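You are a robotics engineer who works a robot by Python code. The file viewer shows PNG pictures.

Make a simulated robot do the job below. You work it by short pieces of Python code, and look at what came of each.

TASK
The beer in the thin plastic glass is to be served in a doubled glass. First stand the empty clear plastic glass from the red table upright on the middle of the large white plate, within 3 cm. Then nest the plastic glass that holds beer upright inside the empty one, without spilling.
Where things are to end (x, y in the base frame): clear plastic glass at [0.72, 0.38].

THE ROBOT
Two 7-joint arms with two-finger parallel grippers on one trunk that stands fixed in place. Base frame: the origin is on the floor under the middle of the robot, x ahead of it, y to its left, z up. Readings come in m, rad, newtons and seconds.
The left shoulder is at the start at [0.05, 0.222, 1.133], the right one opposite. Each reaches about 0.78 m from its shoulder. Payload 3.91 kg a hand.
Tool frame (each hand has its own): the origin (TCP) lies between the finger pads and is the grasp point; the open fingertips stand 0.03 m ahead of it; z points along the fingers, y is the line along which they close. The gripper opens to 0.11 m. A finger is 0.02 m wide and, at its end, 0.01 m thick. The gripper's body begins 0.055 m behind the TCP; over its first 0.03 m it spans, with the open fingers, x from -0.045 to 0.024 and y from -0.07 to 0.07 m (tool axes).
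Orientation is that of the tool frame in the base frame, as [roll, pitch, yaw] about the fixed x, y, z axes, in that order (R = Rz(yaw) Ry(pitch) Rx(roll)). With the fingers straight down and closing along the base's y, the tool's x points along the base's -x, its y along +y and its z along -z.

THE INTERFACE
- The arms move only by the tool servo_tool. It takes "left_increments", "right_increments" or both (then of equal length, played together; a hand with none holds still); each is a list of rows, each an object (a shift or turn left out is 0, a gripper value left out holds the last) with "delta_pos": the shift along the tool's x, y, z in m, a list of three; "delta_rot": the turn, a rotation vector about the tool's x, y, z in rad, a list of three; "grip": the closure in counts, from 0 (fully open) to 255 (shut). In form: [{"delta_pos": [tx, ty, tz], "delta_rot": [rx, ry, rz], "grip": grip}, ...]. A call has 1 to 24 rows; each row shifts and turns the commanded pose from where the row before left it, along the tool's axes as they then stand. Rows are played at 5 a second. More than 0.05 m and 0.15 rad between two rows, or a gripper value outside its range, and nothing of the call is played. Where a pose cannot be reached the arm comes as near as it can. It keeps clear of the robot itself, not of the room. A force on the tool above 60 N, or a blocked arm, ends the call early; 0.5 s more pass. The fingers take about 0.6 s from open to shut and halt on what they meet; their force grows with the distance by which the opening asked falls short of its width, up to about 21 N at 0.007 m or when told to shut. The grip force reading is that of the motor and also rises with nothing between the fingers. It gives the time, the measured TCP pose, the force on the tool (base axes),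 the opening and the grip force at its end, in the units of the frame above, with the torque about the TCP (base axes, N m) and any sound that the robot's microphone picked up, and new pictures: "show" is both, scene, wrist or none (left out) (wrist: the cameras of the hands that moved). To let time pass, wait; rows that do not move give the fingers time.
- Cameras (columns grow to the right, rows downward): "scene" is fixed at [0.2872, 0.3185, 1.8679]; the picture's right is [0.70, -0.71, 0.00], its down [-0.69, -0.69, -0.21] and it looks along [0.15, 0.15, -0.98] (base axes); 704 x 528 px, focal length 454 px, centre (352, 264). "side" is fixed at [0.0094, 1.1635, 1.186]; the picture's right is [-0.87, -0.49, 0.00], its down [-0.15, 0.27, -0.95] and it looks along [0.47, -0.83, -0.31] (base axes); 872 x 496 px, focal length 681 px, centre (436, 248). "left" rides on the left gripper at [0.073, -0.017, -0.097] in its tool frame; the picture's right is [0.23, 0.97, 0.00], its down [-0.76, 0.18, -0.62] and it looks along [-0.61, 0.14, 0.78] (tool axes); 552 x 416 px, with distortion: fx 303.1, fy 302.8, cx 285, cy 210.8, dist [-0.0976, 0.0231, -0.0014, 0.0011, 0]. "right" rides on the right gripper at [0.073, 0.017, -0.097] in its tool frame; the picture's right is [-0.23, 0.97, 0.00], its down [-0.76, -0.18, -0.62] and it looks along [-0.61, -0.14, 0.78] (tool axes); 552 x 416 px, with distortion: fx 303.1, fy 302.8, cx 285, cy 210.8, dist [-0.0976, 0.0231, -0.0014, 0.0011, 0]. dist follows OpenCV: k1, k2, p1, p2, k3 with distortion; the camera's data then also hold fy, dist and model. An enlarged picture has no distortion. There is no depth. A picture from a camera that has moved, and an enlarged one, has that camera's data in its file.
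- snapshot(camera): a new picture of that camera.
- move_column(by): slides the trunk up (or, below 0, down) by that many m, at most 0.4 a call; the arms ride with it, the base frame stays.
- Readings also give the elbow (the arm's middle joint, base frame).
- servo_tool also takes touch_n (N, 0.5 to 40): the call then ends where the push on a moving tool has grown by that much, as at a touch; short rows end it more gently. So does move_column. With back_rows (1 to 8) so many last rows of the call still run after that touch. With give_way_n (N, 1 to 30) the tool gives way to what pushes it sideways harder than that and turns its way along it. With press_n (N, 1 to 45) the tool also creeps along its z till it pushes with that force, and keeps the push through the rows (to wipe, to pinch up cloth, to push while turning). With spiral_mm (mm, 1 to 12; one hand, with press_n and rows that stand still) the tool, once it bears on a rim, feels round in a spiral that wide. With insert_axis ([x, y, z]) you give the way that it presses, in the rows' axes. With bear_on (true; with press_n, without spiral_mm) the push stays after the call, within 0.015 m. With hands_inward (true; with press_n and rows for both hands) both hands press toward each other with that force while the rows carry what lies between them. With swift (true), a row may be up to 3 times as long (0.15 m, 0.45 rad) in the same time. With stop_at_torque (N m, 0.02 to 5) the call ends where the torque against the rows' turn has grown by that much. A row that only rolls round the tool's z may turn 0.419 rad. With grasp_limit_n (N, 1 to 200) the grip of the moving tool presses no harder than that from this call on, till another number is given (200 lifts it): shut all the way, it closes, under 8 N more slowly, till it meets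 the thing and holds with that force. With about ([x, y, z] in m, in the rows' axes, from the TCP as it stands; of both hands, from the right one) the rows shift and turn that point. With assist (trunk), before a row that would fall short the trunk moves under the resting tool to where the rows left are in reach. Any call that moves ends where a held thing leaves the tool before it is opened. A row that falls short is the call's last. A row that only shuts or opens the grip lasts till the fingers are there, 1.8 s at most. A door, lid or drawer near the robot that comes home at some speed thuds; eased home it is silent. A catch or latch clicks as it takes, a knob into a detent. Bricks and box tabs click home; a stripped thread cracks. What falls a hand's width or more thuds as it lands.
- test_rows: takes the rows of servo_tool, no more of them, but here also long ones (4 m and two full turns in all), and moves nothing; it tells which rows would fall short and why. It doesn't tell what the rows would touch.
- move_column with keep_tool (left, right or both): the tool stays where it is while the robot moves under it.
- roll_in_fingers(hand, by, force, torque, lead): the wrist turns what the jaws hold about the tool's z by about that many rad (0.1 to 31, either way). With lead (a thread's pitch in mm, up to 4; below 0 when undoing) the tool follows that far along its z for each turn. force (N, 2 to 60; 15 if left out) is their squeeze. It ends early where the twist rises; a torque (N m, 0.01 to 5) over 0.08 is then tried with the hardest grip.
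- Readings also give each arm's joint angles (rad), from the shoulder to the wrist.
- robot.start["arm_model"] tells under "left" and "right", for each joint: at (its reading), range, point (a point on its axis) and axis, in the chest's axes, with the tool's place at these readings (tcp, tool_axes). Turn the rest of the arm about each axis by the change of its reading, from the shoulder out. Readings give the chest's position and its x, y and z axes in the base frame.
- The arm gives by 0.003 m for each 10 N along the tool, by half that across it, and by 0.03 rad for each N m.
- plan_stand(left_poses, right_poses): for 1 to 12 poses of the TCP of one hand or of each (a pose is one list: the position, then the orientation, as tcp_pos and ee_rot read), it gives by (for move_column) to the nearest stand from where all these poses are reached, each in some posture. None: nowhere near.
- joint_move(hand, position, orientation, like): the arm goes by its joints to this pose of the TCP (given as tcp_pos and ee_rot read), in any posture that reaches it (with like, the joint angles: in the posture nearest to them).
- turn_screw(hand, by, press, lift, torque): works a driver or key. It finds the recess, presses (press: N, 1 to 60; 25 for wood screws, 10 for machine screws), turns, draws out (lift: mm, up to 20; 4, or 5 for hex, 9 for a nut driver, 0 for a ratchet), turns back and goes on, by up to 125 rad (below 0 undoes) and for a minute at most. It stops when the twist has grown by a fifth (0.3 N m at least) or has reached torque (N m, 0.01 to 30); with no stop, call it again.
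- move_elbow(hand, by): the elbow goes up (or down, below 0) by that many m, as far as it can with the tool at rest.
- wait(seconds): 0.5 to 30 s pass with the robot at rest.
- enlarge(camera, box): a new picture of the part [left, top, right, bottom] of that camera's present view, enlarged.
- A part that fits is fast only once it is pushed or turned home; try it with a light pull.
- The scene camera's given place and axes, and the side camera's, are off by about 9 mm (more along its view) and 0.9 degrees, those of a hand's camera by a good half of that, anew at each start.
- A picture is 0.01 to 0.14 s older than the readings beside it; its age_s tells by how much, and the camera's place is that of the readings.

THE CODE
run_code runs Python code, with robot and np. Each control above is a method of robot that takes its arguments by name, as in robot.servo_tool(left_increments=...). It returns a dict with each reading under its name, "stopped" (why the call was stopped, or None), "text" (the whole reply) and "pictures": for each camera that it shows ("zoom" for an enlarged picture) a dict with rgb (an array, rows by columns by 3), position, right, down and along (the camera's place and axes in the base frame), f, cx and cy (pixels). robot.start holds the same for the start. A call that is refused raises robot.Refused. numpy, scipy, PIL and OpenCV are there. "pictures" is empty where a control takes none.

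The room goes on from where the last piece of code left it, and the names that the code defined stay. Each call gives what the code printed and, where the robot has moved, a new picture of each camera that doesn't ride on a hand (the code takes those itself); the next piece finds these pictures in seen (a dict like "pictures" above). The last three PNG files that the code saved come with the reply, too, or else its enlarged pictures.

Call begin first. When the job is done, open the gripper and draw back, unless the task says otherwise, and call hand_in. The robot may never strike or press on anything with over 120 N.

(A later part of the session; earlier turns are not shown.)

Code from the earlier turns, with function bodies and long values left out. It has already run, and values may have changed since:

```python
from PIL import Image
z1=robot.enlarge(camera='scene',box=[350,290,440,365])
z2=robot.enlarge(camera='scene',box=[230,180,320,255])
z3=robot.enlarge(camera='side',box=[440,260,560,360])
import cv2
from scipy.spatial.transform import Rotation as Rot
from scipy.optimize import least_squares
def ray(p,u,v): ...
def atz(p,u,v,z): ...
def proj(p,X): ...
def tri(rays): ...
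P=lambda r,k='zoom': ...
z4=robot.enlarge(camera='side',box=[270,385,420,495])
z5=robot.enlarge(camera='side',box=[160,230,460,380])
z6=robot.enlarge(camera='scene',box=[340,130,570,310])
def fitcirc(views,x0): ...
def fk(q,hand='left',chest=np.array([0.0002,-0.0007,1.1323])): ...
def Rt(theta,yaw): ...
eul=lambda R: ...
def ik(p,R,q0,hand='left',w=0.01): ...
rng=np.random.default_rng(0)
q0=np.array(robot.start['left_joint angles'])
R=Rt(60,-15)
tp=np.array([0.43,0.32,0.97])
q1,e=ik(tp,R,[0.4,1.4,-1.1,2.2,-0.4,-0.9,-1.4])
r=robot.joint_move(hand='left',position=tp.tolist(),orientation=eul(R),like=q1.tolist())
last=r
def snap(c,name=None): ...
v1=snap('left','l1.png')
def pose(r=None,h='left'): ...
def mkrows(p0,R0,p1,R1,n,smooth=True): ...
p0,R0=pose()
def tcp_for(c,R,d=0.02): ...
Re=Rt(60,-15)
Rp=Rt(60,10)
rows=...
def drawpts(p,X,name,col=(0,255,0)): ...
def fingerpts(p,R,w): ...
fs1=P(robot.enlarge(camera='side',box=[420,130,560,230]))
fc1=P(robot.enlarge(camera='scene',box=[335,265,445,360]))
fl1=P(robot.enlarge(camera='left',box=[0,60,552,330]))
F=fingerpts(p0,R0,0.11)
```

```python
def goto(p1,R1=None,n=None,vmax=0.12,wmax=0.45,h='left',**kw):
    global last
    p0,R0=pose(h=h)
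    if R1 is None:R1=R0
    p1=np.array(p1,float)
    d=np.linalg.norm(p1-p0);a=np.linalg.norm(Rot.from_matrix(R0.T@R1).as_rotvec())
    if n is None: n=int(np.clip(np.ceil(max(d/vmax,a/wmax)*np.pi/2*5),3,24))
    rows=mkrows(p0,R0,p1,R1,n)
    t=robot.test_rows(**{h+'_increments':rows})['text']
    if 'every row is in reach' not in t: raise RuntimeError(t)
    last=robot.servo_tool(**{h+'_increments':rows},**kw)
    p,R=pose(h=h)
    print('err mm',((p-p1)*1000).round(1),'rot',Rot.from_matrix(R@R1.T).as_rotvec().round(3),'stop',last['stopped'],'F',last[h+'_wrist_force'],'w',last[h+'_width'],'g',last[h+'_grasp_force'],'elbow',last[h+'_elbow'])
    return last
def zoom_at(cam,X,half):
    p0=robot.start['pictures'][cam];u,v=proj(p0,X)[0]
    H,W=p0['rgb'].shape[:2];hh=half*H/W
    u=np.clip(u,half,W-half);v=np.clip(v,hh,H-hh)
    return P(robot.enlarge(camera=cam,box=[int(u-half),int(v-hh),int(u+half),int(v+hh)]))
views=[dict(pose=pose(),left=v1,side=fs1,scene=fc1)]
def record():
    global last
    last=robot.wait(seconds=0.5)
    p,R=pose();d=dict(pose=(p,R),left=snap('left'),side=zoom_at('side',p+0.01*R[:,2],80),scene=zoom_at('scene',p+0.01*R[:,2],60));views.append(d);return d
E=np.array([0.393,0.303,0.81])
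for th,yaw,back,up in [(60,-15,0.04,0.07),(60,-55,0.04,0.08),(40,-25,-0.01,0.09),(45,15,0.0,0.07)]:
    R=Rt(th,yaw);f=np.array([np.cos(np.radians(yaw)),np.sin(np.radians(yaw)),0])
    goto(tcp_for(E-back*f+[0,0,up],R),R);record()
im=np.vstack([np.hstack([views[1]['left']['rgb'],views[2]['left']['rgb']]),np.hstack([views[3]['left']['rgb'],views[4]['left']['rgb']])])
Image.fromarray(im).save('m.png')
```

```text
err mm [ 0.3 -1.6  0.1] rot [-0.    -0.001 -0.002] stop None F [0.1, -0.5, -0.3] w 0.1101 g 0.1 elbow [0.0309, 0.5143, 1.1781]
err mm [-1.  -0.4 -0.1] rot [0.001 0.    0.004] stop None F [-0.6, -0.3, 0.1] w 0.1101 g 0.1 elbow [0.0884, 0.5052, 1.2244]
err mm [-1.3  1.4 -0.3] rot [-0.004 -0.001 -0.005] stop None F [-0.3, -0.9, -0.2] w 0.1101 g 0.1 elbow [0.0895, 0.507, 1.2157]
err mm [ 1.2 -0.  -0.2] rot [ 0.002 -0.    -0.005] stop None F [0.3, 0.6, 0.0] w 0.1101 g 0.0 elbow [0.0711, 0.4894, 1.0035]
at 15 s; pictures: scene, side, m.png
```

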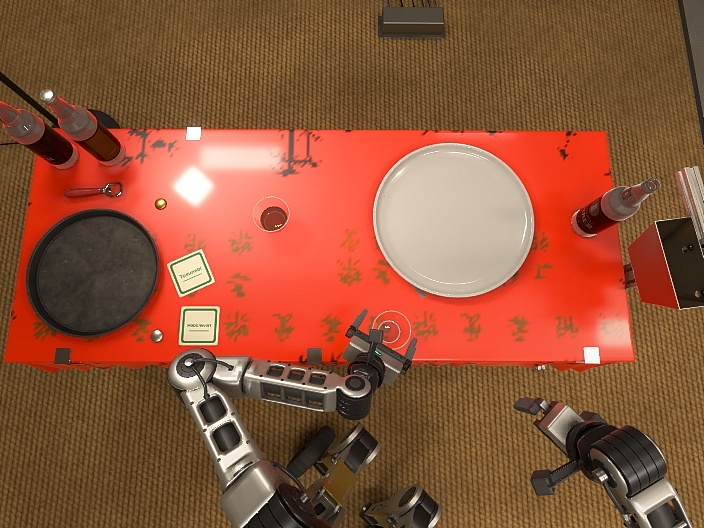

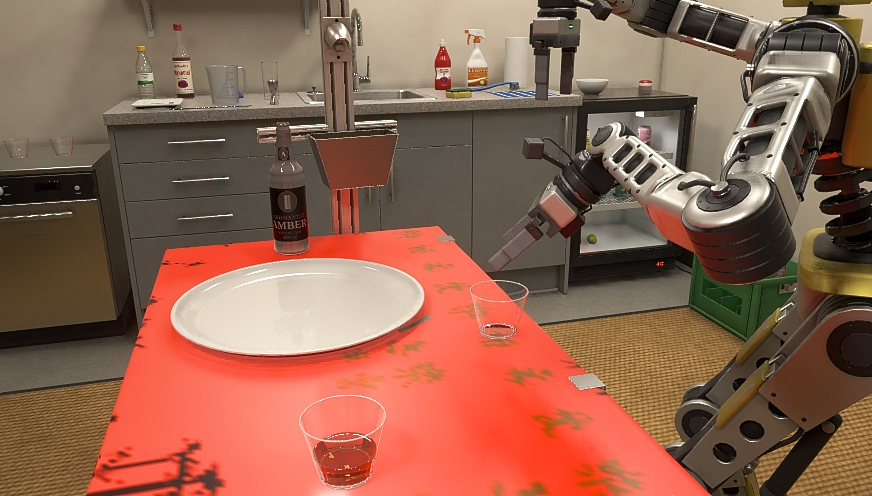

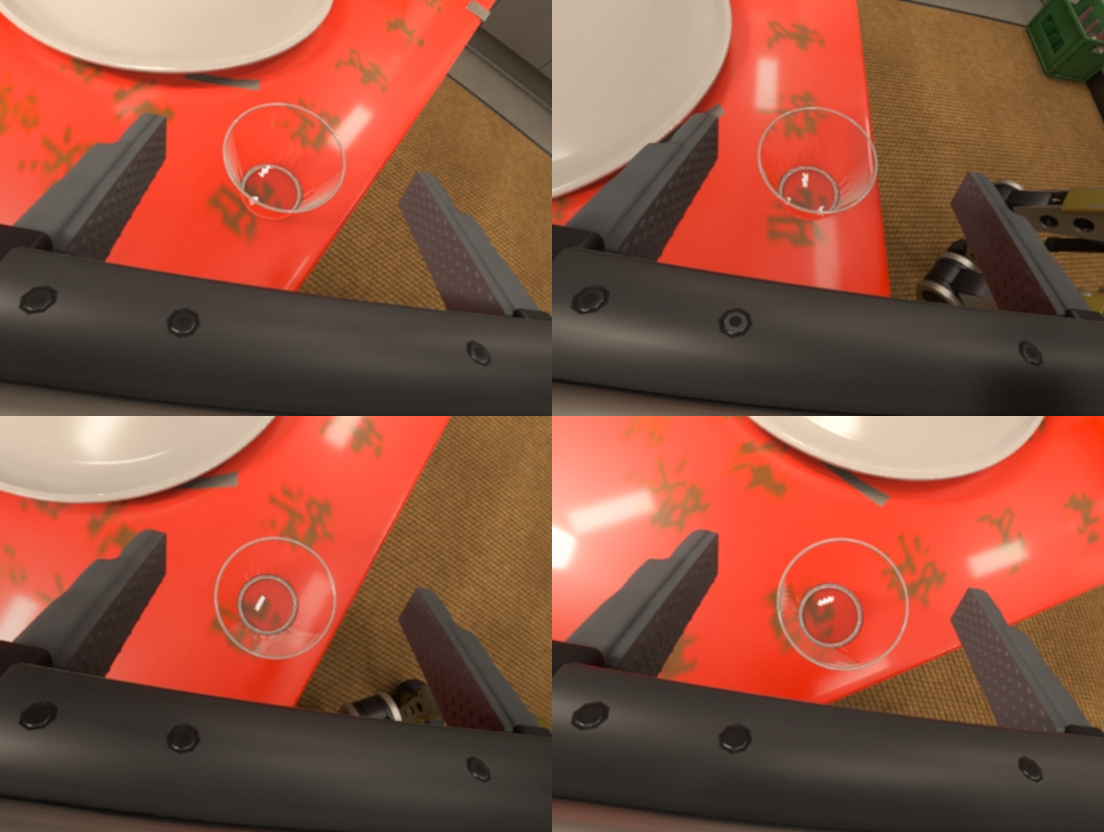

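```python
from scipy.ndimage import map_coordinates, gaussian_filter, gaussian_filter1d
def circ(c,r,n=90):
    a=np.linspace(0,2*np.pi,n,endpoint=False);return np.array(c)+r*np.stack([np.cos(a),np.sin(a),0*a],1)
def ell_pts(cx,cy,a,b,ang=0,n=90):
    t=np.linspace(0,2*np.pi,n,endpoint=False);c,s=np.cos(np.radians(ang)),np.sin(np.radians(ang))
    x,y=a*np.cos(t),b*np.sin(t);return np.stack([cx+c*x-s*y,cy+s*x+c*y],1)
def ell_dist(e,pts):
    (cx,cy),(A,B),ang=e;c,s=np.cos(np.radians(ang)),np.sin(np.radians(ang))
    x=(pts[:,0]-cx)*c+(pts[:,1]-cy)*s;y=-(pts[:,0]-cx)*s+(pts[:,1]-cy)*c
    a,b=A/2,B/2;f=np.sqrt((x/a)**2+(y/b)**2);g=np.sqrt((x/a**2)**2+(y/b**2)**2)/f
    return (f-1)/g
def ridge(p,init,W=6,sig=1.0,tol=0.8,sign=1,score=None):
    im=p['rgb'].astype(float)
    g=(im[...,2]+im[...,1])/2 if score is None else score(im)
    g=sign*(gaussian_filter(g,sig)-gaussian_filter(g,sig*2.5))
    pts=init
    for it,w in enumerate([W,max(2.5*sig,W/2),2*sig]):
        t=np.roll(pts,-1,0)-np.roll(pts,1,0);nrm=np.stack([t[:,1],-t[:,0]],1);nrm/=np.linalg.norm(nrm,axis=1)[:,None]
        s=np.arange(-w,w+.01,0.1);S=pts[:,None]+nrm[:,None]*s[None,:,None]
        val=map_coordinates(g,[S[...,1],S[...,0]],order=3,mode='constant');k=val.argmax(1)
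        Q=S[np.arange(len(pts)),k];ok=(k>0)&(k<len(s)-1)&(val.max(1)>1.5);Q=Q[ok]
        best=None
        for _ in range(300):
            sub=Q[rng.choice(len(Q),6,replace=False)]
            try:e=cv2.fitEllipse(sub.astype(np.float32))
            except: continue
            if min(e[1])<5 or not np.isfinite(e[1]).all(): continue
            inl=np.abs(ell_dist(e,Q))<tol
            if best is None or inl.sum()>best.sum():best=inl
        e=cv2.fitEllipse(Q[best].astype(np.float32));inl=np.abs(ell_dist(e,Q))<tol
        pts=ell_pts(*e[0],e[1][0]/2,e[1][1]/2,e[2])
    return Q[inl],e
obs=[]  # (camname, pic, toolpose, circle name, pts)
ini={1:(284,158,61,54),2:(266,160,60,52),3:(275,182,60,60),4:(291,188,65,65)}
for i,e in ini.items():
    Q,el=ridge(views[i]['left'],ell_pts(*e));obs.append(('left',views[i]['left'],'E',Q));print(i,len(Q),el)
sl=robot.start['pictures']['left']
Q,el=ridge(sl,ell_pts(242,138,35,32),W=4);obs.append(('left',sl,'E',Q));print(len(Q),el)
Q,el=ridge(sl,ell_pts(504,193,33,20,-25),W=5);obs.append(('left',sl,'B',Q));print(len(Q),el)
for cam,z,n,e in [('scene',z1,'E',(329,283,134,135)),('scene',z2,'B',(325,240,128,121)),('side',z3,'E',(432,154,143,52,2)),('side',z4,'B',(425,150,193,104,-6))]:
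    Q,el=ridge(P(z),ell_pts(*e),W=10,sig=2,tol=1.2);obs.append((cam,P(z),n,Q));print(cam,n,len(Q),el)
def mosaic(ims,name,cols=2,size=None):
    size=size or (ims[0].shape[1],ims[0].shape[0])
    ims=[cv2.resize(i,size) for i in ims]
    while len(ims)%cols: ims.append(np.zeros_like(ims[0]))
    Image.fromarray(np.vstack([np.hstack(ims[i:i+cols]) for i in range(0,len(ims),cols)])).save(name)
ims=[]
for cam,p,n,Q in obs:
    im=p['rgb'].copy()
    for u,v in Q: cv2.circle(im,(int(round(u)),int(round(v))),1,(0,255,0),-1)
    ims.append(im)
mosaic(ims,'m.png',4,(440,330))
mosaic([views[i]['side']['rgb'] for i in range(1,5)],'s.png')
mosaic([views[i]['scene']['rgb'] for i in range(1,5)],'t.png')
```

```text
1 85 ((283.9123840332031, 157.0741729736328), (104.32241821289062, 122.69232177734375), 112.4061508178711)
2 87 ((265.27130126953125, 159.81210327148438), (102.60472106933594, 119.08536529541016), 108.87483978271484)
3 90 ((274.7669677734375, 181.5094451904297), (118.49836730957031, 120.38978576660156), 146.989990234375)
4 90 ((290.28753662109375, 187.73037719726562), (127.52867889404297, 131.3619842529297), 138.31777954101562)
88 ((241.52894592285156, 138.09039306640625), (61.07057571411133, 68.17042541503906), 111.36370086669922)
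88 ((503.0937805175781, 193.546630859375), (38.19166946411133, 63.54375457763672), 59.08428192138672)
scene E 90 ((328.0924987792969, 282.1663513183594), (265.2712097167969, 270.8534851074219), 147.62420654296875)
scene B 90 ((324.1907043457031, 239.52915954589844), (241.3238983154297, 255.922119140625), 73.32453918457031)
side E 90 ((431.13494873046875, 153.83668518066406), (104.5111083984375, 286.1036682128906), 91.5976333618164)
side B 89 ((424.0782165527344, 150.08602905273438), (205.25794982910156, 386.9266052246094), 83.77802276611328)
at 15 s; pictures: m.png, s.png, t.png
```

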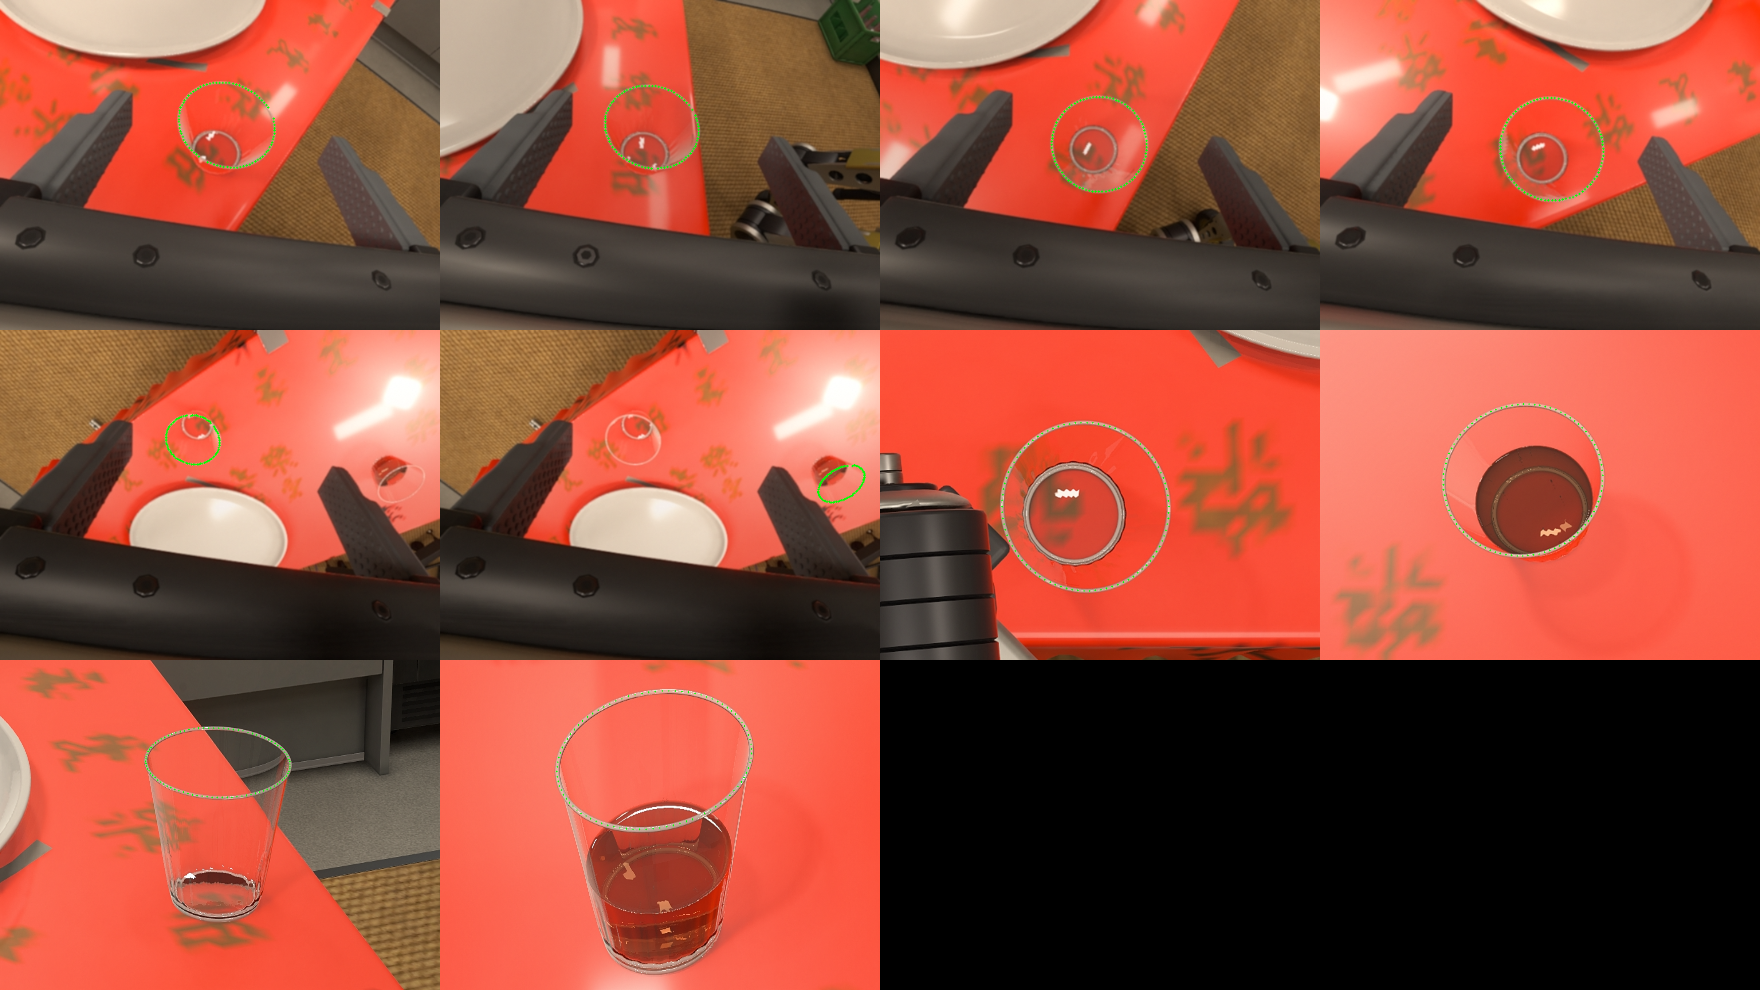

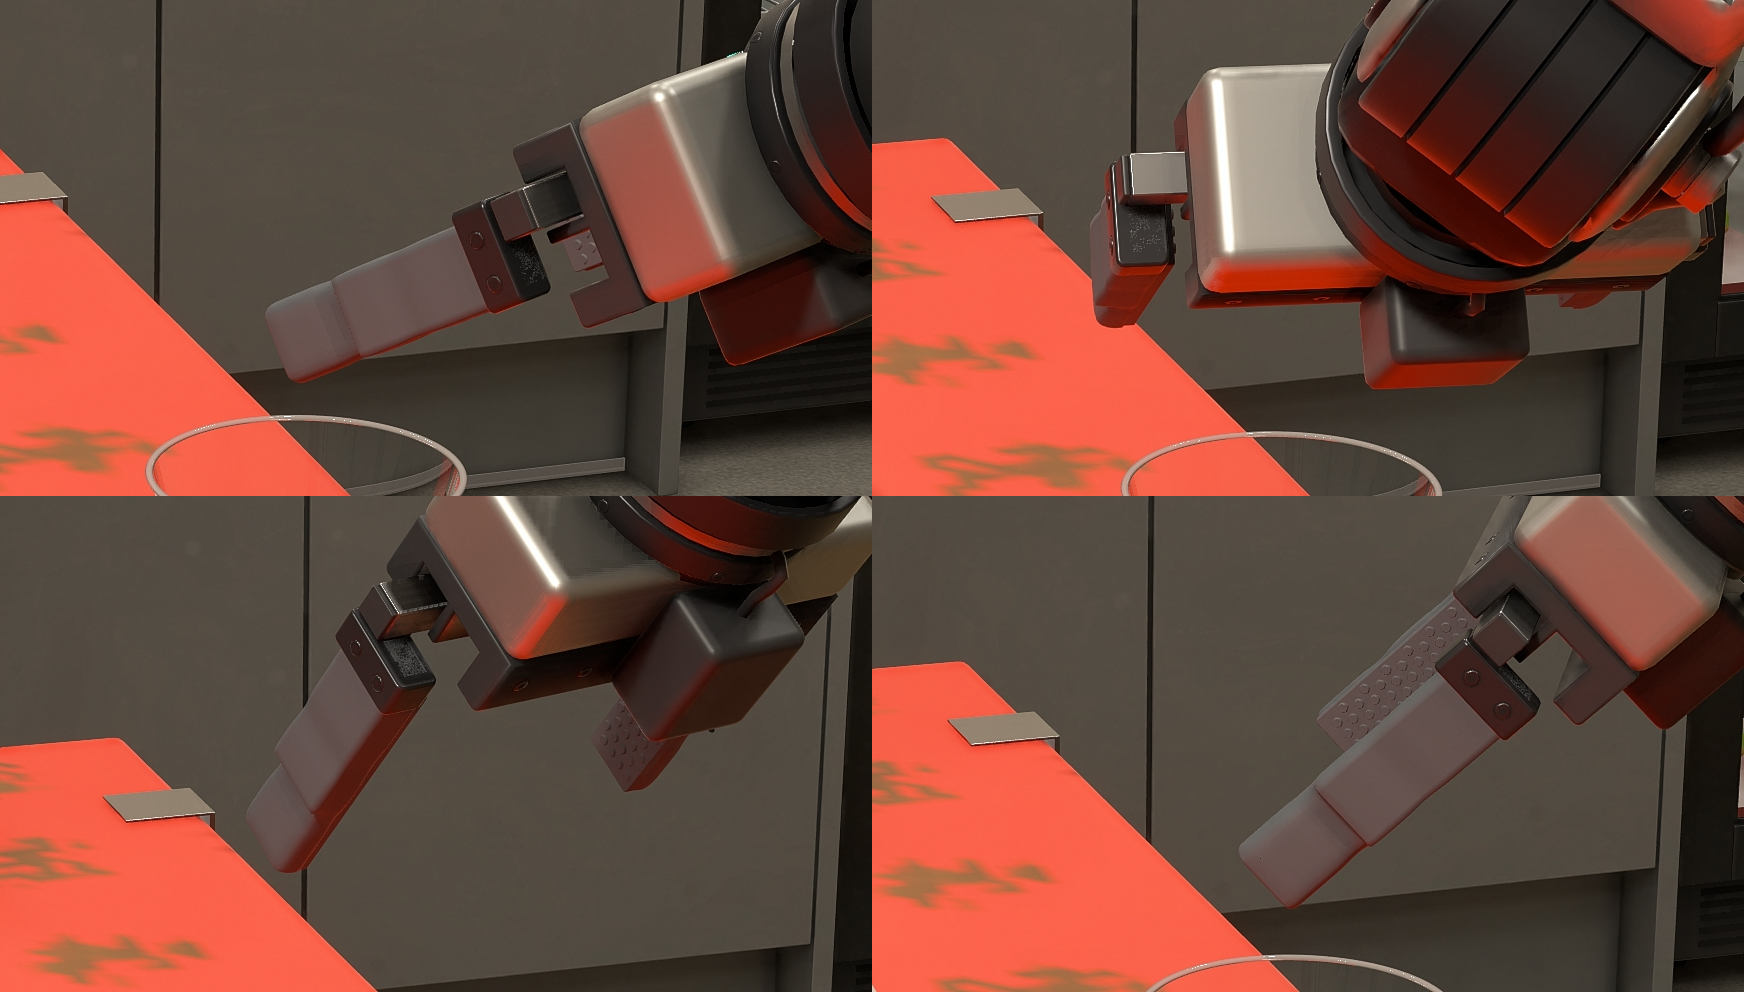

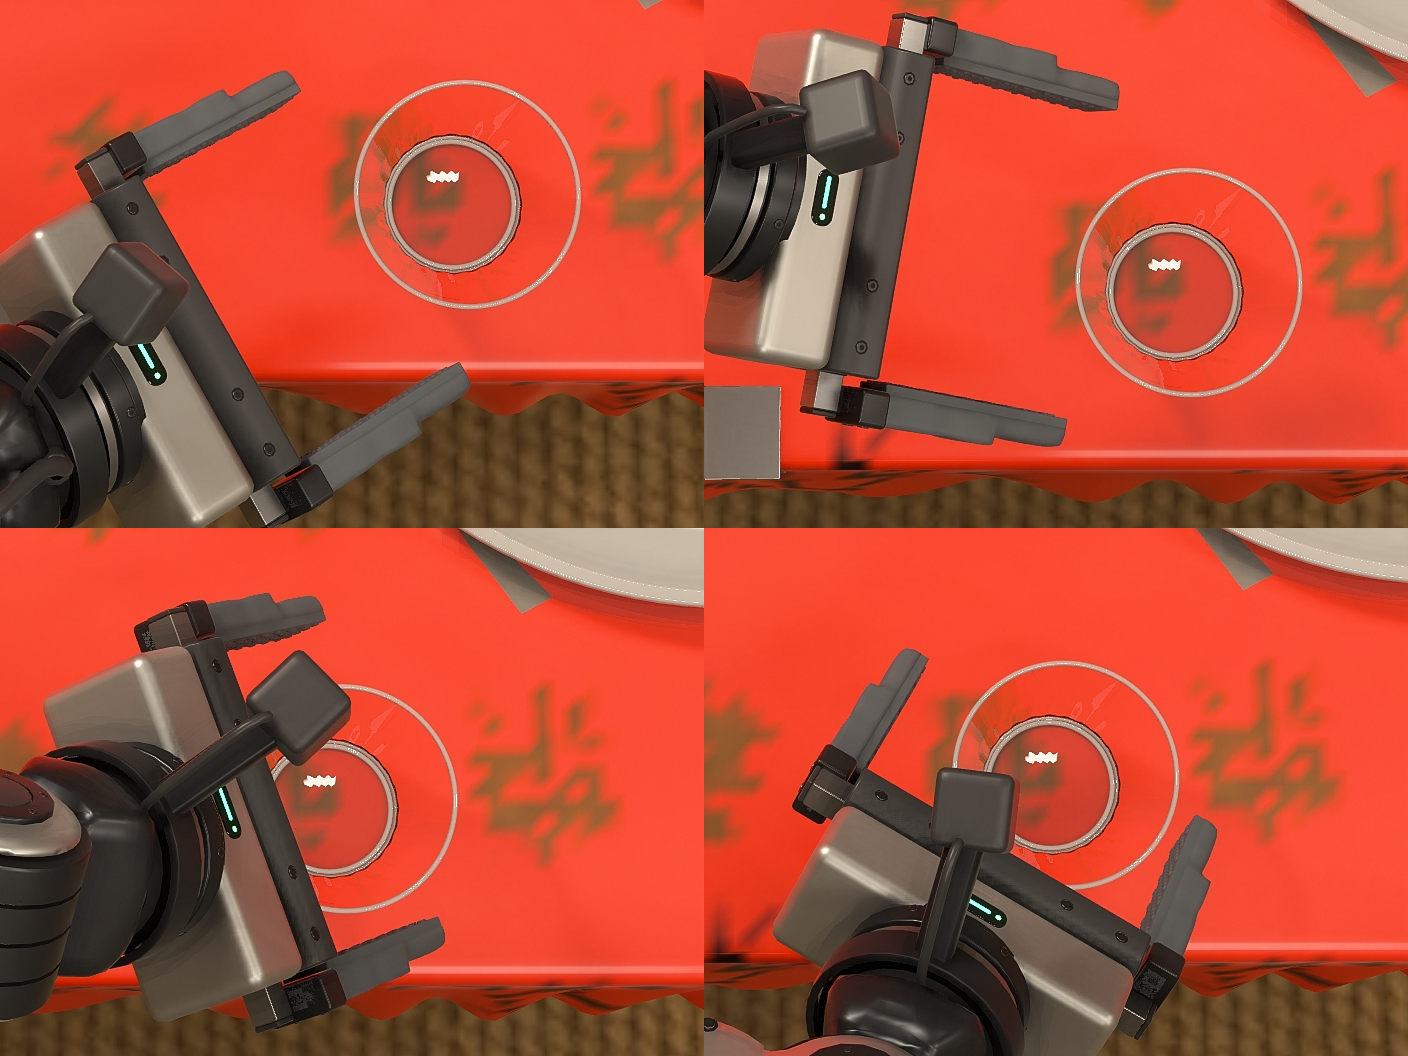

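```python
def corr(p,x):
    A=np.stack([p['right'],p['down'],p['along']],1)
    U,_,Vt=np.linalg.svd(A);A=U@Vt
    q=dict(p);q['position']=np.array(p['position'])+A@x[:3];B=A@Rot.from_rotvec(x[3:6]).as_matrix()
    q['right'],q['down'],q['along']=B.T;return q
def rays(p,Q):
    Q=np.asarray(Q,float)
    if p.get('dist') is not None:
        K=np.array([[p['f'],0,p['cx']],[0,p.get('fy',p['f']),p['cy']],[0,0,1]])
        xy=cv2.undistortPoints(Q[:,None],K,np.array(p['dist'],float))[:,0]
    else: xy=(Q-[p['cx'],p['cy']])/p['f']
    return xy[:,:1]*p['right']+xy[:,1:]*p['down']+p['along']
def circres(p,Q,c,r):
    d=rays(p,Q);o=p['position'];X=o+d*((c[2]-o[2])/d[:,2])[:,None]
    v=X-c;n=v/np.linalg.norm(v,axis=1)[:,None];Y=c+r*n
    w=Y-o;t=np.stack([-n[:,1],n[:,0],0*n[:,0]],1);m=np.cross(w,t);m/=np.linalg.norm(m,axis=1)[:,None]
    return (m*d).sum(1)/np.linalg.norm(d,axis=1)*np.linalg.norm(w,axis=1)  # metres
pobs=[]
for i,(A_,C_,D_) in enumerate([((231,158),(341,345),(374,400)),((132,208),(237,394),(269,449)),((205,78),(168,286),(157,347)),((215,137),(292,345),(315,405)),((177,267),(362,377),(417,409))]):
    for n,uv in zip('ACD',(A_,C_,D_)): pobs.append(('scene',views[i]['scene'],views[i]['pose'],n,uv))
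for i,(U_,L_) in {0:((316,246),(331,286)),1:((477,241),(493,284)),3:((356,152),(377,188)),4:((600,182),(630,215))}.items():
    for n,uv in zip('UL',(U_,L_)): pobs.append(('side',views[i]['side'],views[i]['pose'],n,uv))
for n,uv in zip('ABC',((38,299),(183,322),(478,352))): pobs.append(('left',views[1]['left'],views[1]['pose'],n,uv))
ci={'left':0,'scene':6,'side':12}
names=['E','B']
def unpack(x):
    C={n:x[25+3*i:28+3*i] for i,n in enumerate(names)}
    xs,ya,yb,zs,xf,yf,zf=x[18:25]
    T=dict(A=[xs,-ya,zs],B=[xs,-yb,zs],C=[xs,yb,zs],D=[xs,ya,zs],U=[xf,-yf,zf],L=[-xf,-yf,zf])
    return C,T,x[-1]
def resid(x,verbose=False):
    C,T,r=unpack(x);out=[]
    for cam,p,n,Q in obs:
        e=circres(corr(p,x[ci[cam]:ci[cam]+6]),Q,C[n],r)*1000
        if verbose:print(cam,n,np.sqrt((e**2).mean()).round(2),end='; ')
        out.append(e/0.3*np.sqrt(6/len(Q)))
    for cam,p,(tp,R),n,uv in pobs:
        q=corr(p,x[ci[cam]:ci[cam]+6]);X=tp+R@np.array(T[n])
        e=(proj(q,X)[0]-np.array(uv)+0.5)/p['f']*((X-q['position'])@q['along'])*1000
        if verbose:print(cam,n,e.round(1),end='; ')
        out.append(e/0.4)
    out+= [x[0:3]/0.004,x[3:6]/0.007,x[6:9]/0.008,x[9:12]/0.012,x[12:15]/0.008,x[15:18]/0.012,[(x[18]-0.024)/0.005,(C['E'][2]-C['B'][2])/0.001]]
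    return np.concatenate(out)
x0=np.r_[np.zeros(18),0.02,0.05,0.03,-0.05,0.006,0.07,-0.04,0.393,0.303,0.81,0.389,0.699,0.81,0.044]
s=least_squares(resid,x0,x_scale=0.001);X=s.x;resid(X,True);print()
sd=np.sqrt(np.diag(np.linalg.inv(s.jac.T@s.jac)))
np.set_printoptions(suppress=True,linewidth=150)
print(X.round(4));print(sd.round(4));print(unpack(X))
cal=lambda cam,p:corr(p,X[ci[cam]:ci[cam]+6])
F=fingerpts(*views[0]['pose'],0.11)
drawpts(cal('side',fs1),F,'a.png');drawpts(cal('scene',fc1),F,'b.png');drawpts(cal('left',fl1),F,'c.png')
```

```text
left E 0.73; left E 0.46; left E 0.25; left E 0.43; left E 0.39; left B 0.24; scene E 0.03; scene B 0.12; side E 0.17; side B 0.12; scene A [-0. -0.]; scene C [ 0.1 -0.2]; scene D [ 0.  -0.1]; scene A [ 0.3 -0.2]; scene C [ 0.4 -0. ]; scene D [0.1 0.1]; scene A [-0.4  0.1]; scene C [-0.1 -0. ]; scene D [-0.1  0.3]; scene A [0.  0.3]; scene C [-0.3 -0.2]; scene D [-0.5  0.3]; scene A [-0.1  0.1]; scene C [ 0.3 -0.2]; scene D [ 0.2 -0.2]; side U [-0.   0.2]; side L [ 0.  -0.1]; side U [-0.5 -0.4]; side L [-0.2 -0.2]; side U [0.1 0.4]; side L [0.1 0.3]; side U [ 0.1 -0.2]; side L [ 0.3 -0.2]; left A [ 0.1 -0.1]; left B [ 0.1 -0. ]; left C [0.4 0.2]; 
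[-0.0038 -0.0007  0.0121 -0.0075  0.0058 -0.0001 -0.0085  0.0051  0.0133 -0.002   0.0184 -0.0075 -0.0078 -0.0028 -0.0073  0.0003 -0.006   0.0029
  0.0226  0.046   0.0252 -0.0649  0.0055  0.0721 -0.0493  0.4067  0.2929  0.8074  0.4006  0.6898  0.8076  0.0434]
[0.0003 0.0004 0.0006 0.0015 0.0011 0.0016 0.0016 0.0013 0.0019 0.0014 0.0016 0.0014 0.0023 0.0019 0.002  0.002  0.0023 0.0017 0.0005 0.0002 0.0002
 0.0004 0.0001 0.0005 0.0005 0.0002 0.0001 0.0003 0.0006 0.0008 0.0006 0.0001]
({'E': array([0.40672922, 0.29287557, 0.80736353]), 'B': array([0.40064547, 0.68976474, 0.80762658])}, {'A': [np.float64(0.022630691772594056), np.float64(-0.04597635824129706), np.float64(-0.06485325278926878)], 'B': [np.float64(0.022630691772594056), np.float64(-0.02521637268495013), np.float64(-0.06485325278926878)], 'C': [np.float64(0.022630691772594056), np.float64(0.02521637268495013), np.float64(-0.06485325278926878)], 'D': [np.float64(0.022630691772594056), np.float64(0.04597635824129706), np.float64(-0.06485325278926878)], 'U': [np.float64(0.0054795775600551605), np.float64(-0.07213641179509729), np.float64(-0.04929037821990003)], 'L': [np.float64(-0.0054795775600551605), np.float64(-0.07213641179509729), np.float64(-0.04929037821990003)]}, np.float64(0.04343311494079602))
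at 15 s; pictures: a.png, b.png, c.png
```

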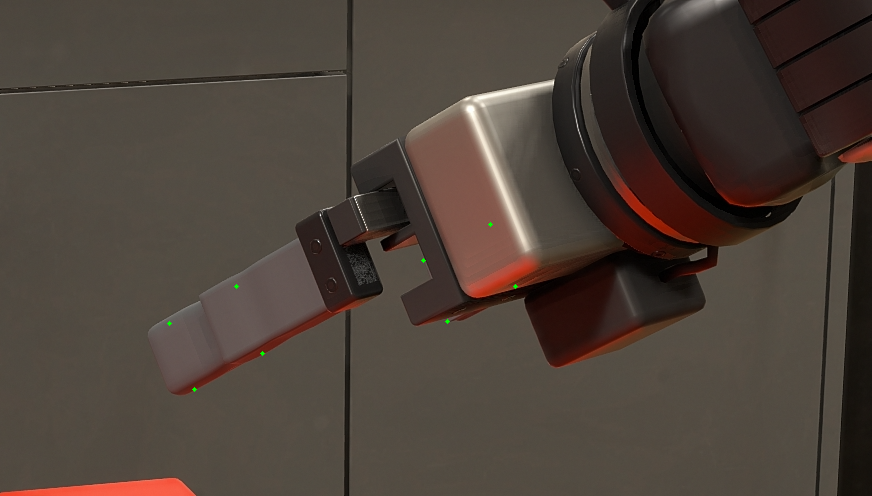

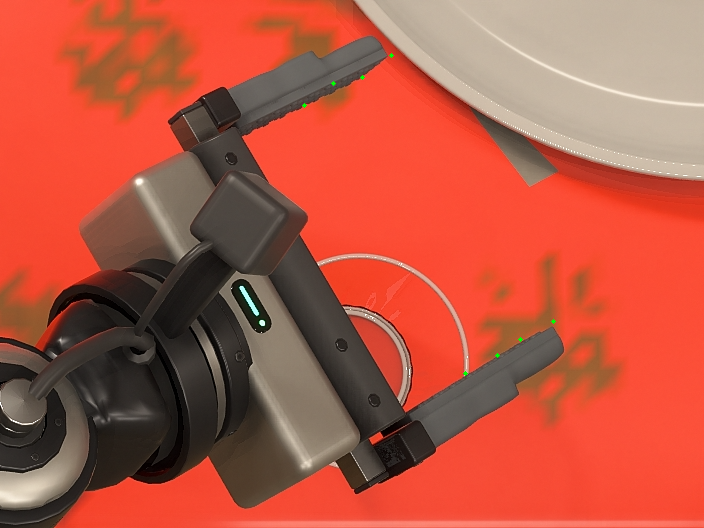

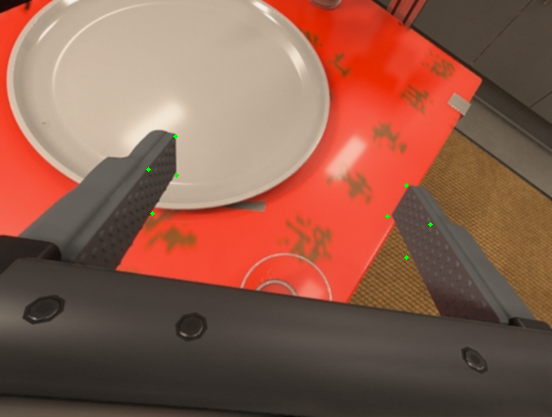

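```python
C,_,RR=unpack(X);E=C['E'].copy();B=C['B'].copy()
pl=[(cal('scene',P(z6)),[(112,255),(335,39),(584,275),(360,491),(170,105),(520,110),(170,400),(525,425)]),(cal('side',P(z5)),[(31,283),(460,112),(768,215),(320,392)])]
print('plate',fitcirc(pl,[0.72,0.38,0.77,0.2]))
print('base',tri([ray(cal('scene',P(z1)),311,294),ray(cal('side',P(z3)),427,360)]))
print('tape',tri([ray(cal('scene',P(z1)),542,59),ray(cal('side',P(z3)),103,283)]))
def tcp_at(c,R,off): return np.array(c)-R@np.array(off)
offE=np.array([0,0,0.018]);Re=Rt(60,-15)
goto(tcp_at(E+[0,0,0.06],Re,offE),Re)
goto(tcp_at(E+[0,0,0.02],Re,offE),Re,vmax=0.05)
goto(tcp_at(E,Re,offE),Re,vmax=0.03)
def look(c,name='m.png',rims=(),hs=70,hc=55):
    global last,L
    last=robot.wait(seconds=0.5)
    L=dict(left=cal('left',snap('left')),side=cal('side',zoom_at('side',c,hs)),scene=cal('scene',zoom_at('scene',c,hc)),pose=pose())
    for k in ('left','side','scene'):
        im=L[k]['rgb'].copy()
        for cc in rims:
            for u,v in proj(L[k],circ(cc,RR,24)): cv2.circle(im,(int(round(u)),int(round(v))),1,(0,255,0),-1)
        Image.fromarray(im).save(k+'_z.png')
    return L
look(E-[0,0,0.02],rims=[E]);print(last['text'])
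```

```text
plate (array([0.7281, 0.3753, 0.7606, 0.204 ]), np.float64(0.0043))
base (array([0.40728317, 0.2917487 , 0.73718639]), [np.float64(0.0005757467883523369), np.float64(0.0005757467883522821)])
tape (array([0.5240319 , 0.29115244, 0.73787338]), [np.float64(0.00044354427551151094), np.float64(0.0004435442755115025)])
Traceback (most recent call last):
  File "code12", line 9, in <module>
    goto(tcp_at(E+[0,0,0.06],Re,offE),Re)
    ~~~~^^^^^^^^^^^^^^^^^^^^^^^^^^^^^^^^^
  File "code9", line 11, in goto
    if 'every row is in reach' not in t: raise RuntimeError(t)
                                         ^^^^^^^^^^^^^^^^^^^^^
RuntimeError: left hand would fall short: row 4 (row 4: joint 5 at its end (1 is at the shoulder); short by 0.004 m and 0.07 rad; another posture of the arm reaches the last pose; with assist the robot looks for a place from which the rows are in reach)
at 15 s; pictures: scene, side
```

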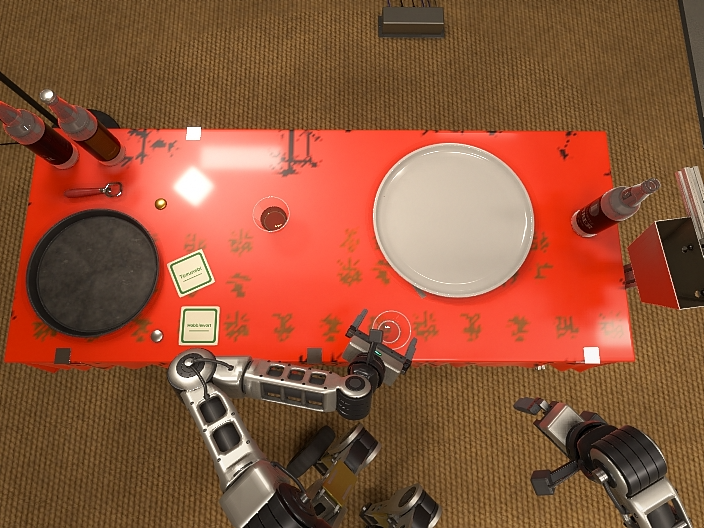

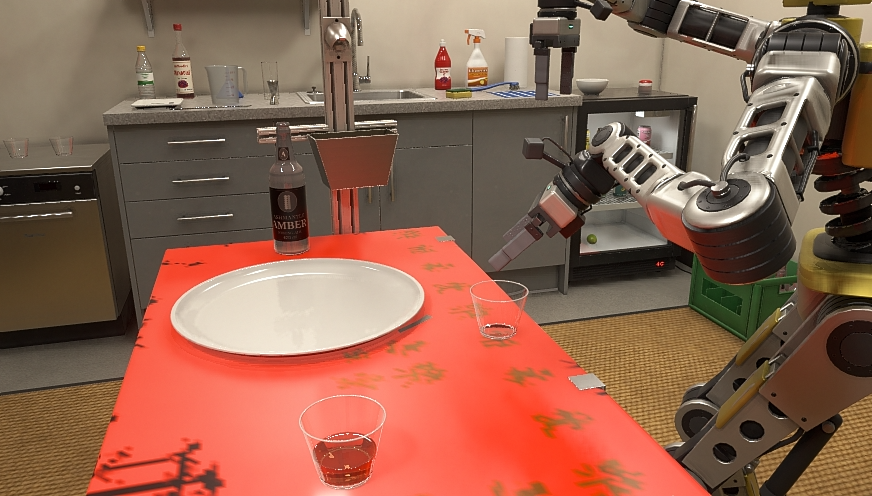

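```python
print(last['text'])
q0=np.array(last['left_joint angles'])
p,R=pose()
print(robot.test_rows(left_increments=mkrows(p,R,p+[0.03,0.0,0.08],R,6))['text'])
qa,e=ik(p+[0.03,0,0.08],R,q0);print(qa.round(2),e)
for yaw in (-15,0,10):
    R1=Rt(60,yaw);tp=np.array([0.44,0.30,0.96])
    q1,e=ik(tp,R1,[0.2,1.5,-0.8,2.3,0,-0.6,-1.6]);print(q1.round(2),e)
    for s in np.linspace(0,1,7):
        pp,R_,pts=fk(qa+(q1-qa)*s);print('  ',pp.round(3),pts[3].round(2),pts[5].round(2))
```

```text
time_s: 15.4
left_tcp_pos: [0.3805, 0.2995, 0.894]
left_ee_rot: [-3.137, -0.786, 0.255]
left_wrist_force: [0.7, 0.0, 0.5]
left_mean force: [0.04, 0.09, 0.01]
left_torque: [0.02, 0.0, 0.01]
left_width: 0.1101
left_grasp_force: 0.1
left_joint angles: [0.023, 1.141, -0.389, 2.475, -2.848, 1.417, 1.225]
left_elbow: [0.072, 0.4928, 1.0011]
right_tcp_pos: [0.4384, 0.0053, 1.0988]
right_ee_rot: [3.14, 0.005, 3.142]
right_wrist_force: [0.2, 0.2, -0.3]
right_mean force: [-0.08, 0.19, 0.05]
right_torque: [0.0, 0.02, 0.03]
right_width: 0.1098
right_grasp_force: 0.0
right_joint angles: [1.836, 0.175, -1.403, 1.391, -1.347, 1.82, -1.874]
right_elbow: [0.3347, -0.2566, 1.2118]
trunk travel left (down, up): [-0.375, 0.107]
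chest position: [0.0004, 0.0003, 1.1311]
chest axes: [[1.0, 0.0, 0.0], [0.0, 1.0, 0.0], [0.0, 0.0, 1.0]]
every row is in reach
[ 0.37  1.08 -0.34  2.45 -2.56  1.65  1.08] 0.00010940285422633364
[ 0.31  1.6  -0.64  2.32  0.39 -0.53 -1.98] 0.00027464492244101734
   [0.41  0.3   0.974] [0.12 0.48 1.  ] [0.28 0.26 1.11]
   [0.377 0.215 0.943] [0.11 0.49 1.02] [0.28 0.27 1.1 ]
   [0.338 0.15  0.963] [0.1  0.5  1.04] [0.29 0.28 1.09]
   [0.337 0.124 1.013] [0.09 0.51 1.06] [0.29 0.3  1.08]
   [0.381 0.147 1.047] [0.08 0.51 1.09] [0.29 0.31 1.07]
   [0.434 0.213 1.028] [0.07 0.52 1.11] [0.28 0.33 1.06]
   [0.44 0.3  0.96] [0.07 0.52 1.13] [0.28 0.34 1.05]
[ 0.41  1.43 -0.71  2.4   0.28 -0.96 -1.84] 0.00015803790676936294
   [0.41  0.3   0.974] [0.12 0.48 1.  ] [0.28 0.26 1.11]
   [0.383 0.195 0.956] [0.12 0.49 1.02] [0.28 0.27 1.1 ]
   [0.346 0.12  0.994] [0.11 0.5  1.03] [0.28 0.27 1.09]
   [0.351 0.101 1.059] [0.1  0.5  1.05] [0.28 0.28 1.08]
   [0.402 0.138 1.09 ] [0.1  0.51 1.06] [0.28 0.28 1.07]
   [0.452 0.214 1.051] [0.09 0.51 1.07] [0.28 0.29 1.06]
   [0.44 0.3  0.96] [0.09 0.51 1.09] [0.28 0.3  1.05]
[ 0.48  1.29 -0.74  2.42  0.22 -1.24 -1.8 ] 0.00018814135808835892
   [0.41  0.3   0.974] [0.12 0.48 1.  ] [0.28 0.26 1.11]
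   [0.387 0.181 0.965] [0.12 0.49 1.01] [0.28 0.26 1.1 ]
   [0.352 0.103 1.018] [0.12 0.49 1.02] [0.28 0.26 1.09]
   [0.361 0.091 1.092] [0.12 0.49 1.03] [0.28 0.26 1.08]
   [0.417 0.141 1.12 ] [0.11 0.5  1.04] [0.28 0.27 1.07]
   [0.464 0.221 1.065] [0.11 0.5  1.05] [0.28 0.27 1.06]
   [0.44 0.3  0.96] [0.11 0.5  1.05] [0.28 0.27 1.05]
at 15 s; pictures: scene, side
```

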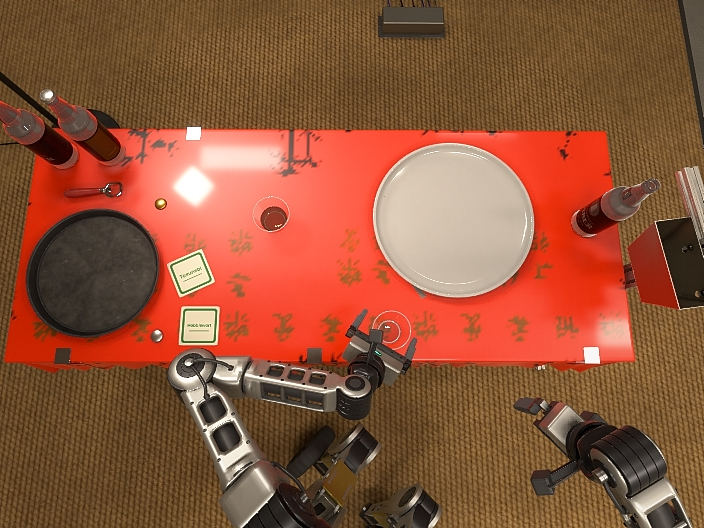

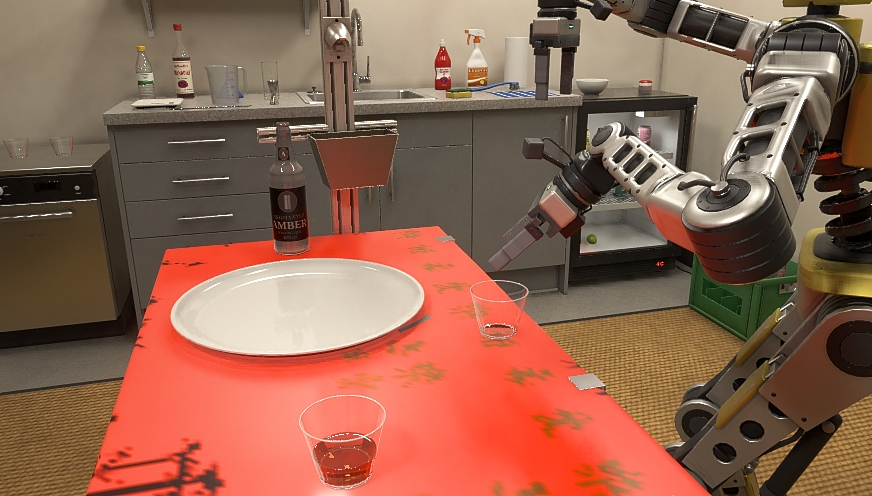

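```python
p,R=pose();goto(p+[0.03,0,0.08],R)
pr,Rr=pose(h='right');goto(pr+[-0.02,-0.12,0],Rr,h='right')
R1=Rt(60,-10);tp=np.array([0.44,0.30,0.96])
q1,e=ik(tp,R1,[0.2,1.5,-0.8,2.3,0,-0.6,-1.6]);print(q1.round(2),e)
last=robot.joint_move(hand='left',position=tp.tolist(),orientation=eul(R1),like=q1.tolist());print(last['text'])
```

```text
err mm [-1.2  0.3  2.1] rot [-0.     0.004 -0.001] stop None F [-0.1, 0.7, -0.4] w 0.1101 g 0.1 elbow [0.1219, 0.4797, 1.0016]
err mm [-1.5 -1.7  1. ] rot [0.001 0.    0.001] stop None F [-0.1, -0.1, 0.4] w 0.1098 g 0.0 elbow [0.2951, -0.3675, 1.2217]
[ 0.35  1.55 -0.67  2.35  0.34 -0.67 -1.91] 0.00019573363608440064
time_s: 23.1
left_tcp_pos: [0.4398, 0.3001, 0.9591]
left_ee_rot: [-3.14, -1.053, -0.178]
left_wrist_force: [-0.5, 0.1, 0.6]
left_torque: [-0.01, 0.03, 0.01]
left_width: 0.1101
left_grasp_force: 0.0
left_joint angles: [0.426, 1.55, -0.759, 2.344, 0.319, -0.66, -1.902]
left_elbow: [0.0702, 0.5196, 1.1208]
right_tcp_pos: [0.4167, -0.1165, 1.0997]
right_ee_rot: [3.14, 0.005, 3.142]
right_wrist_force: [0.6, -0.3, 0.4]
right_torque: [0.04, 0.0, 0.0]
right_width: 0.1098
right_grasp_force: 0.2
right_joint angles: [1.918, 0.583, -1.503, 1.721, -1.241, 1.775, -1.958]
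right_elbow: [0.2957, -0.3702, 1.2265]
trunk travel left (down, up): [-0.375, 0.107]
chest position: [0.0003, 0.0002, 1.1347]
chest axes: [[1.0, 0.0, 0.0], [0.0, 1.0, 0.0], [0.0, 0.0, 1.0]]
at 23 s; pictures: scene, side
```

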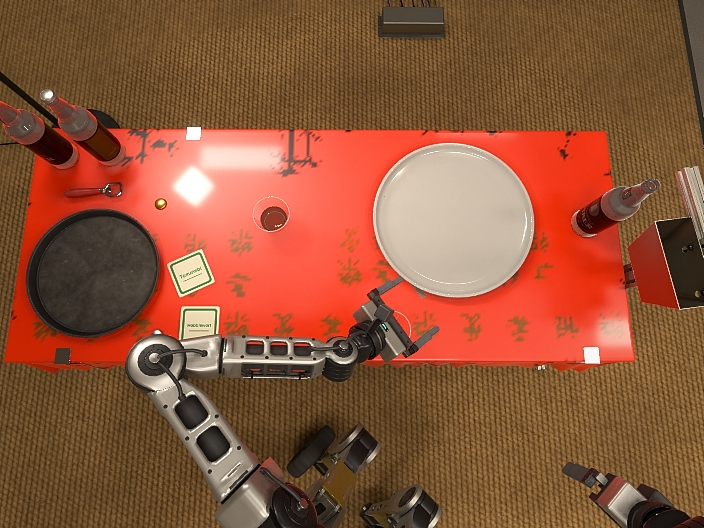

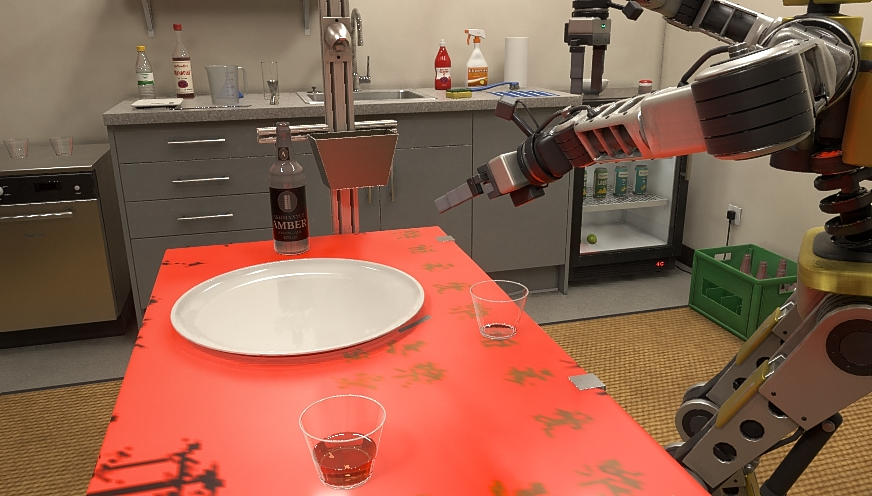

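```python
def look(c,rims=(),hs=70,hc=55):
    global last,L
    last=robot.wait(seconds=0.5)
    L=dict(left=cal('left',snap('left')),side=cal('side',zoom_at('side',c,hs)),scene=cal('scene',zoom_at('scene',c,hc)),pose=pose())
    for k in ('left','side','scene'):
        im=L[k]['rgb'].copy()
        for cc in rims:
            for u,v in proj(L[k],circ(cc,RR,24)): cv2.circle(im,(int(round(u)),int(round(v))),1,(0,255,0),-1)
        Image.fromarray(im).save(k+'_z.png')
    return L
Re=Rt(60,-5)
goto(tcp_at(E+[0,0,0.07],Re,offE),Re)
goto(tcp_at(E+[0,0,0.025],Re,offE),Re,vmax=0.05)
goto(tcp_at(E,Re,offE),Re,vmax=0.03)
look(E-[0,0,0.02],rims=[E]);print(last['text'])
p,R=pose();print('rim in tool',R.T@(E-p))
```

```text
err mm [-0.9 -0.2  0.9] rot [ 0.001  0.001 -0.   ] stop None F [0.1, -0.7, -0.6] w 0.1101 g 0.1 elbow [0.0714, 0.5161, 1.0974]
err mm [2.1 0.4 0.7] rot [ 0.002  0.003 -0.001] stop None F [0.4, -0.1, -0.8] w 0.1101 g 0.1 elbow [0.0687, 0.5126, 1.0629]
err mm [-2.1 -1.3 -1.5] rot [ 0.001  0.003 -0.   ] stop None F [-0.4, 0.1, 0.0] w 0.1101 g 0.1 elbow [0.0693, 0.5063, 1.0458]
time_s: 28.8
left_tcp_pos: [0.3888, 0.2927, 0.8149]
left_ee_rot: [-3.14, -1.044, -0.089]
left_wrist_force: [-0.1, 0.6, -0.2]
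left_mean force: [0.01, 0.35, 0.27]
left_torque: [-0.01, 0.01, 0.0]
left_width: 0.1101
left_grasp_force: 0.1
left_joint angles: [0.065, 1.337, -0.899, 2.234, -0.443, -0.771, -1.464]
left_elbow: [0.0693, 0.5063, 1.0458]
right_tcp_pos: [0.4167, -0.1165, 1.0997]
right_ee_rot: [3.14, 0.005, 3.142]
right_wrist_force: [-0.3, 0.3, 0.2]
right_mean force: [0.12, 0.21, 0.26]
right_torque: [-0.02, 0.02, 0.01]
right_width: 0.1098
right_grasp_force: 0.1
right_joint angles: [1.925, 0.579, -1.499, 1.714, -1.234, 1.784, -1.96]
right_elbow: [0.2931, -0.3684, 1.2222]
trunk travel left (down, up): [-0.375, 0.107]
chest position: [-0.0004, -0.0001, 1.1294]
chest axes: [[1.0, 0.0, 0.0], [0.0, 1.0, 0.0], [0.0, 0.0, 1.0]]
rim in tool [ 0.002456   -0.00173787  0.01921546]
at 29 s; pictures: scene, side, left_z.png, side_z.png, scene_z.png
```

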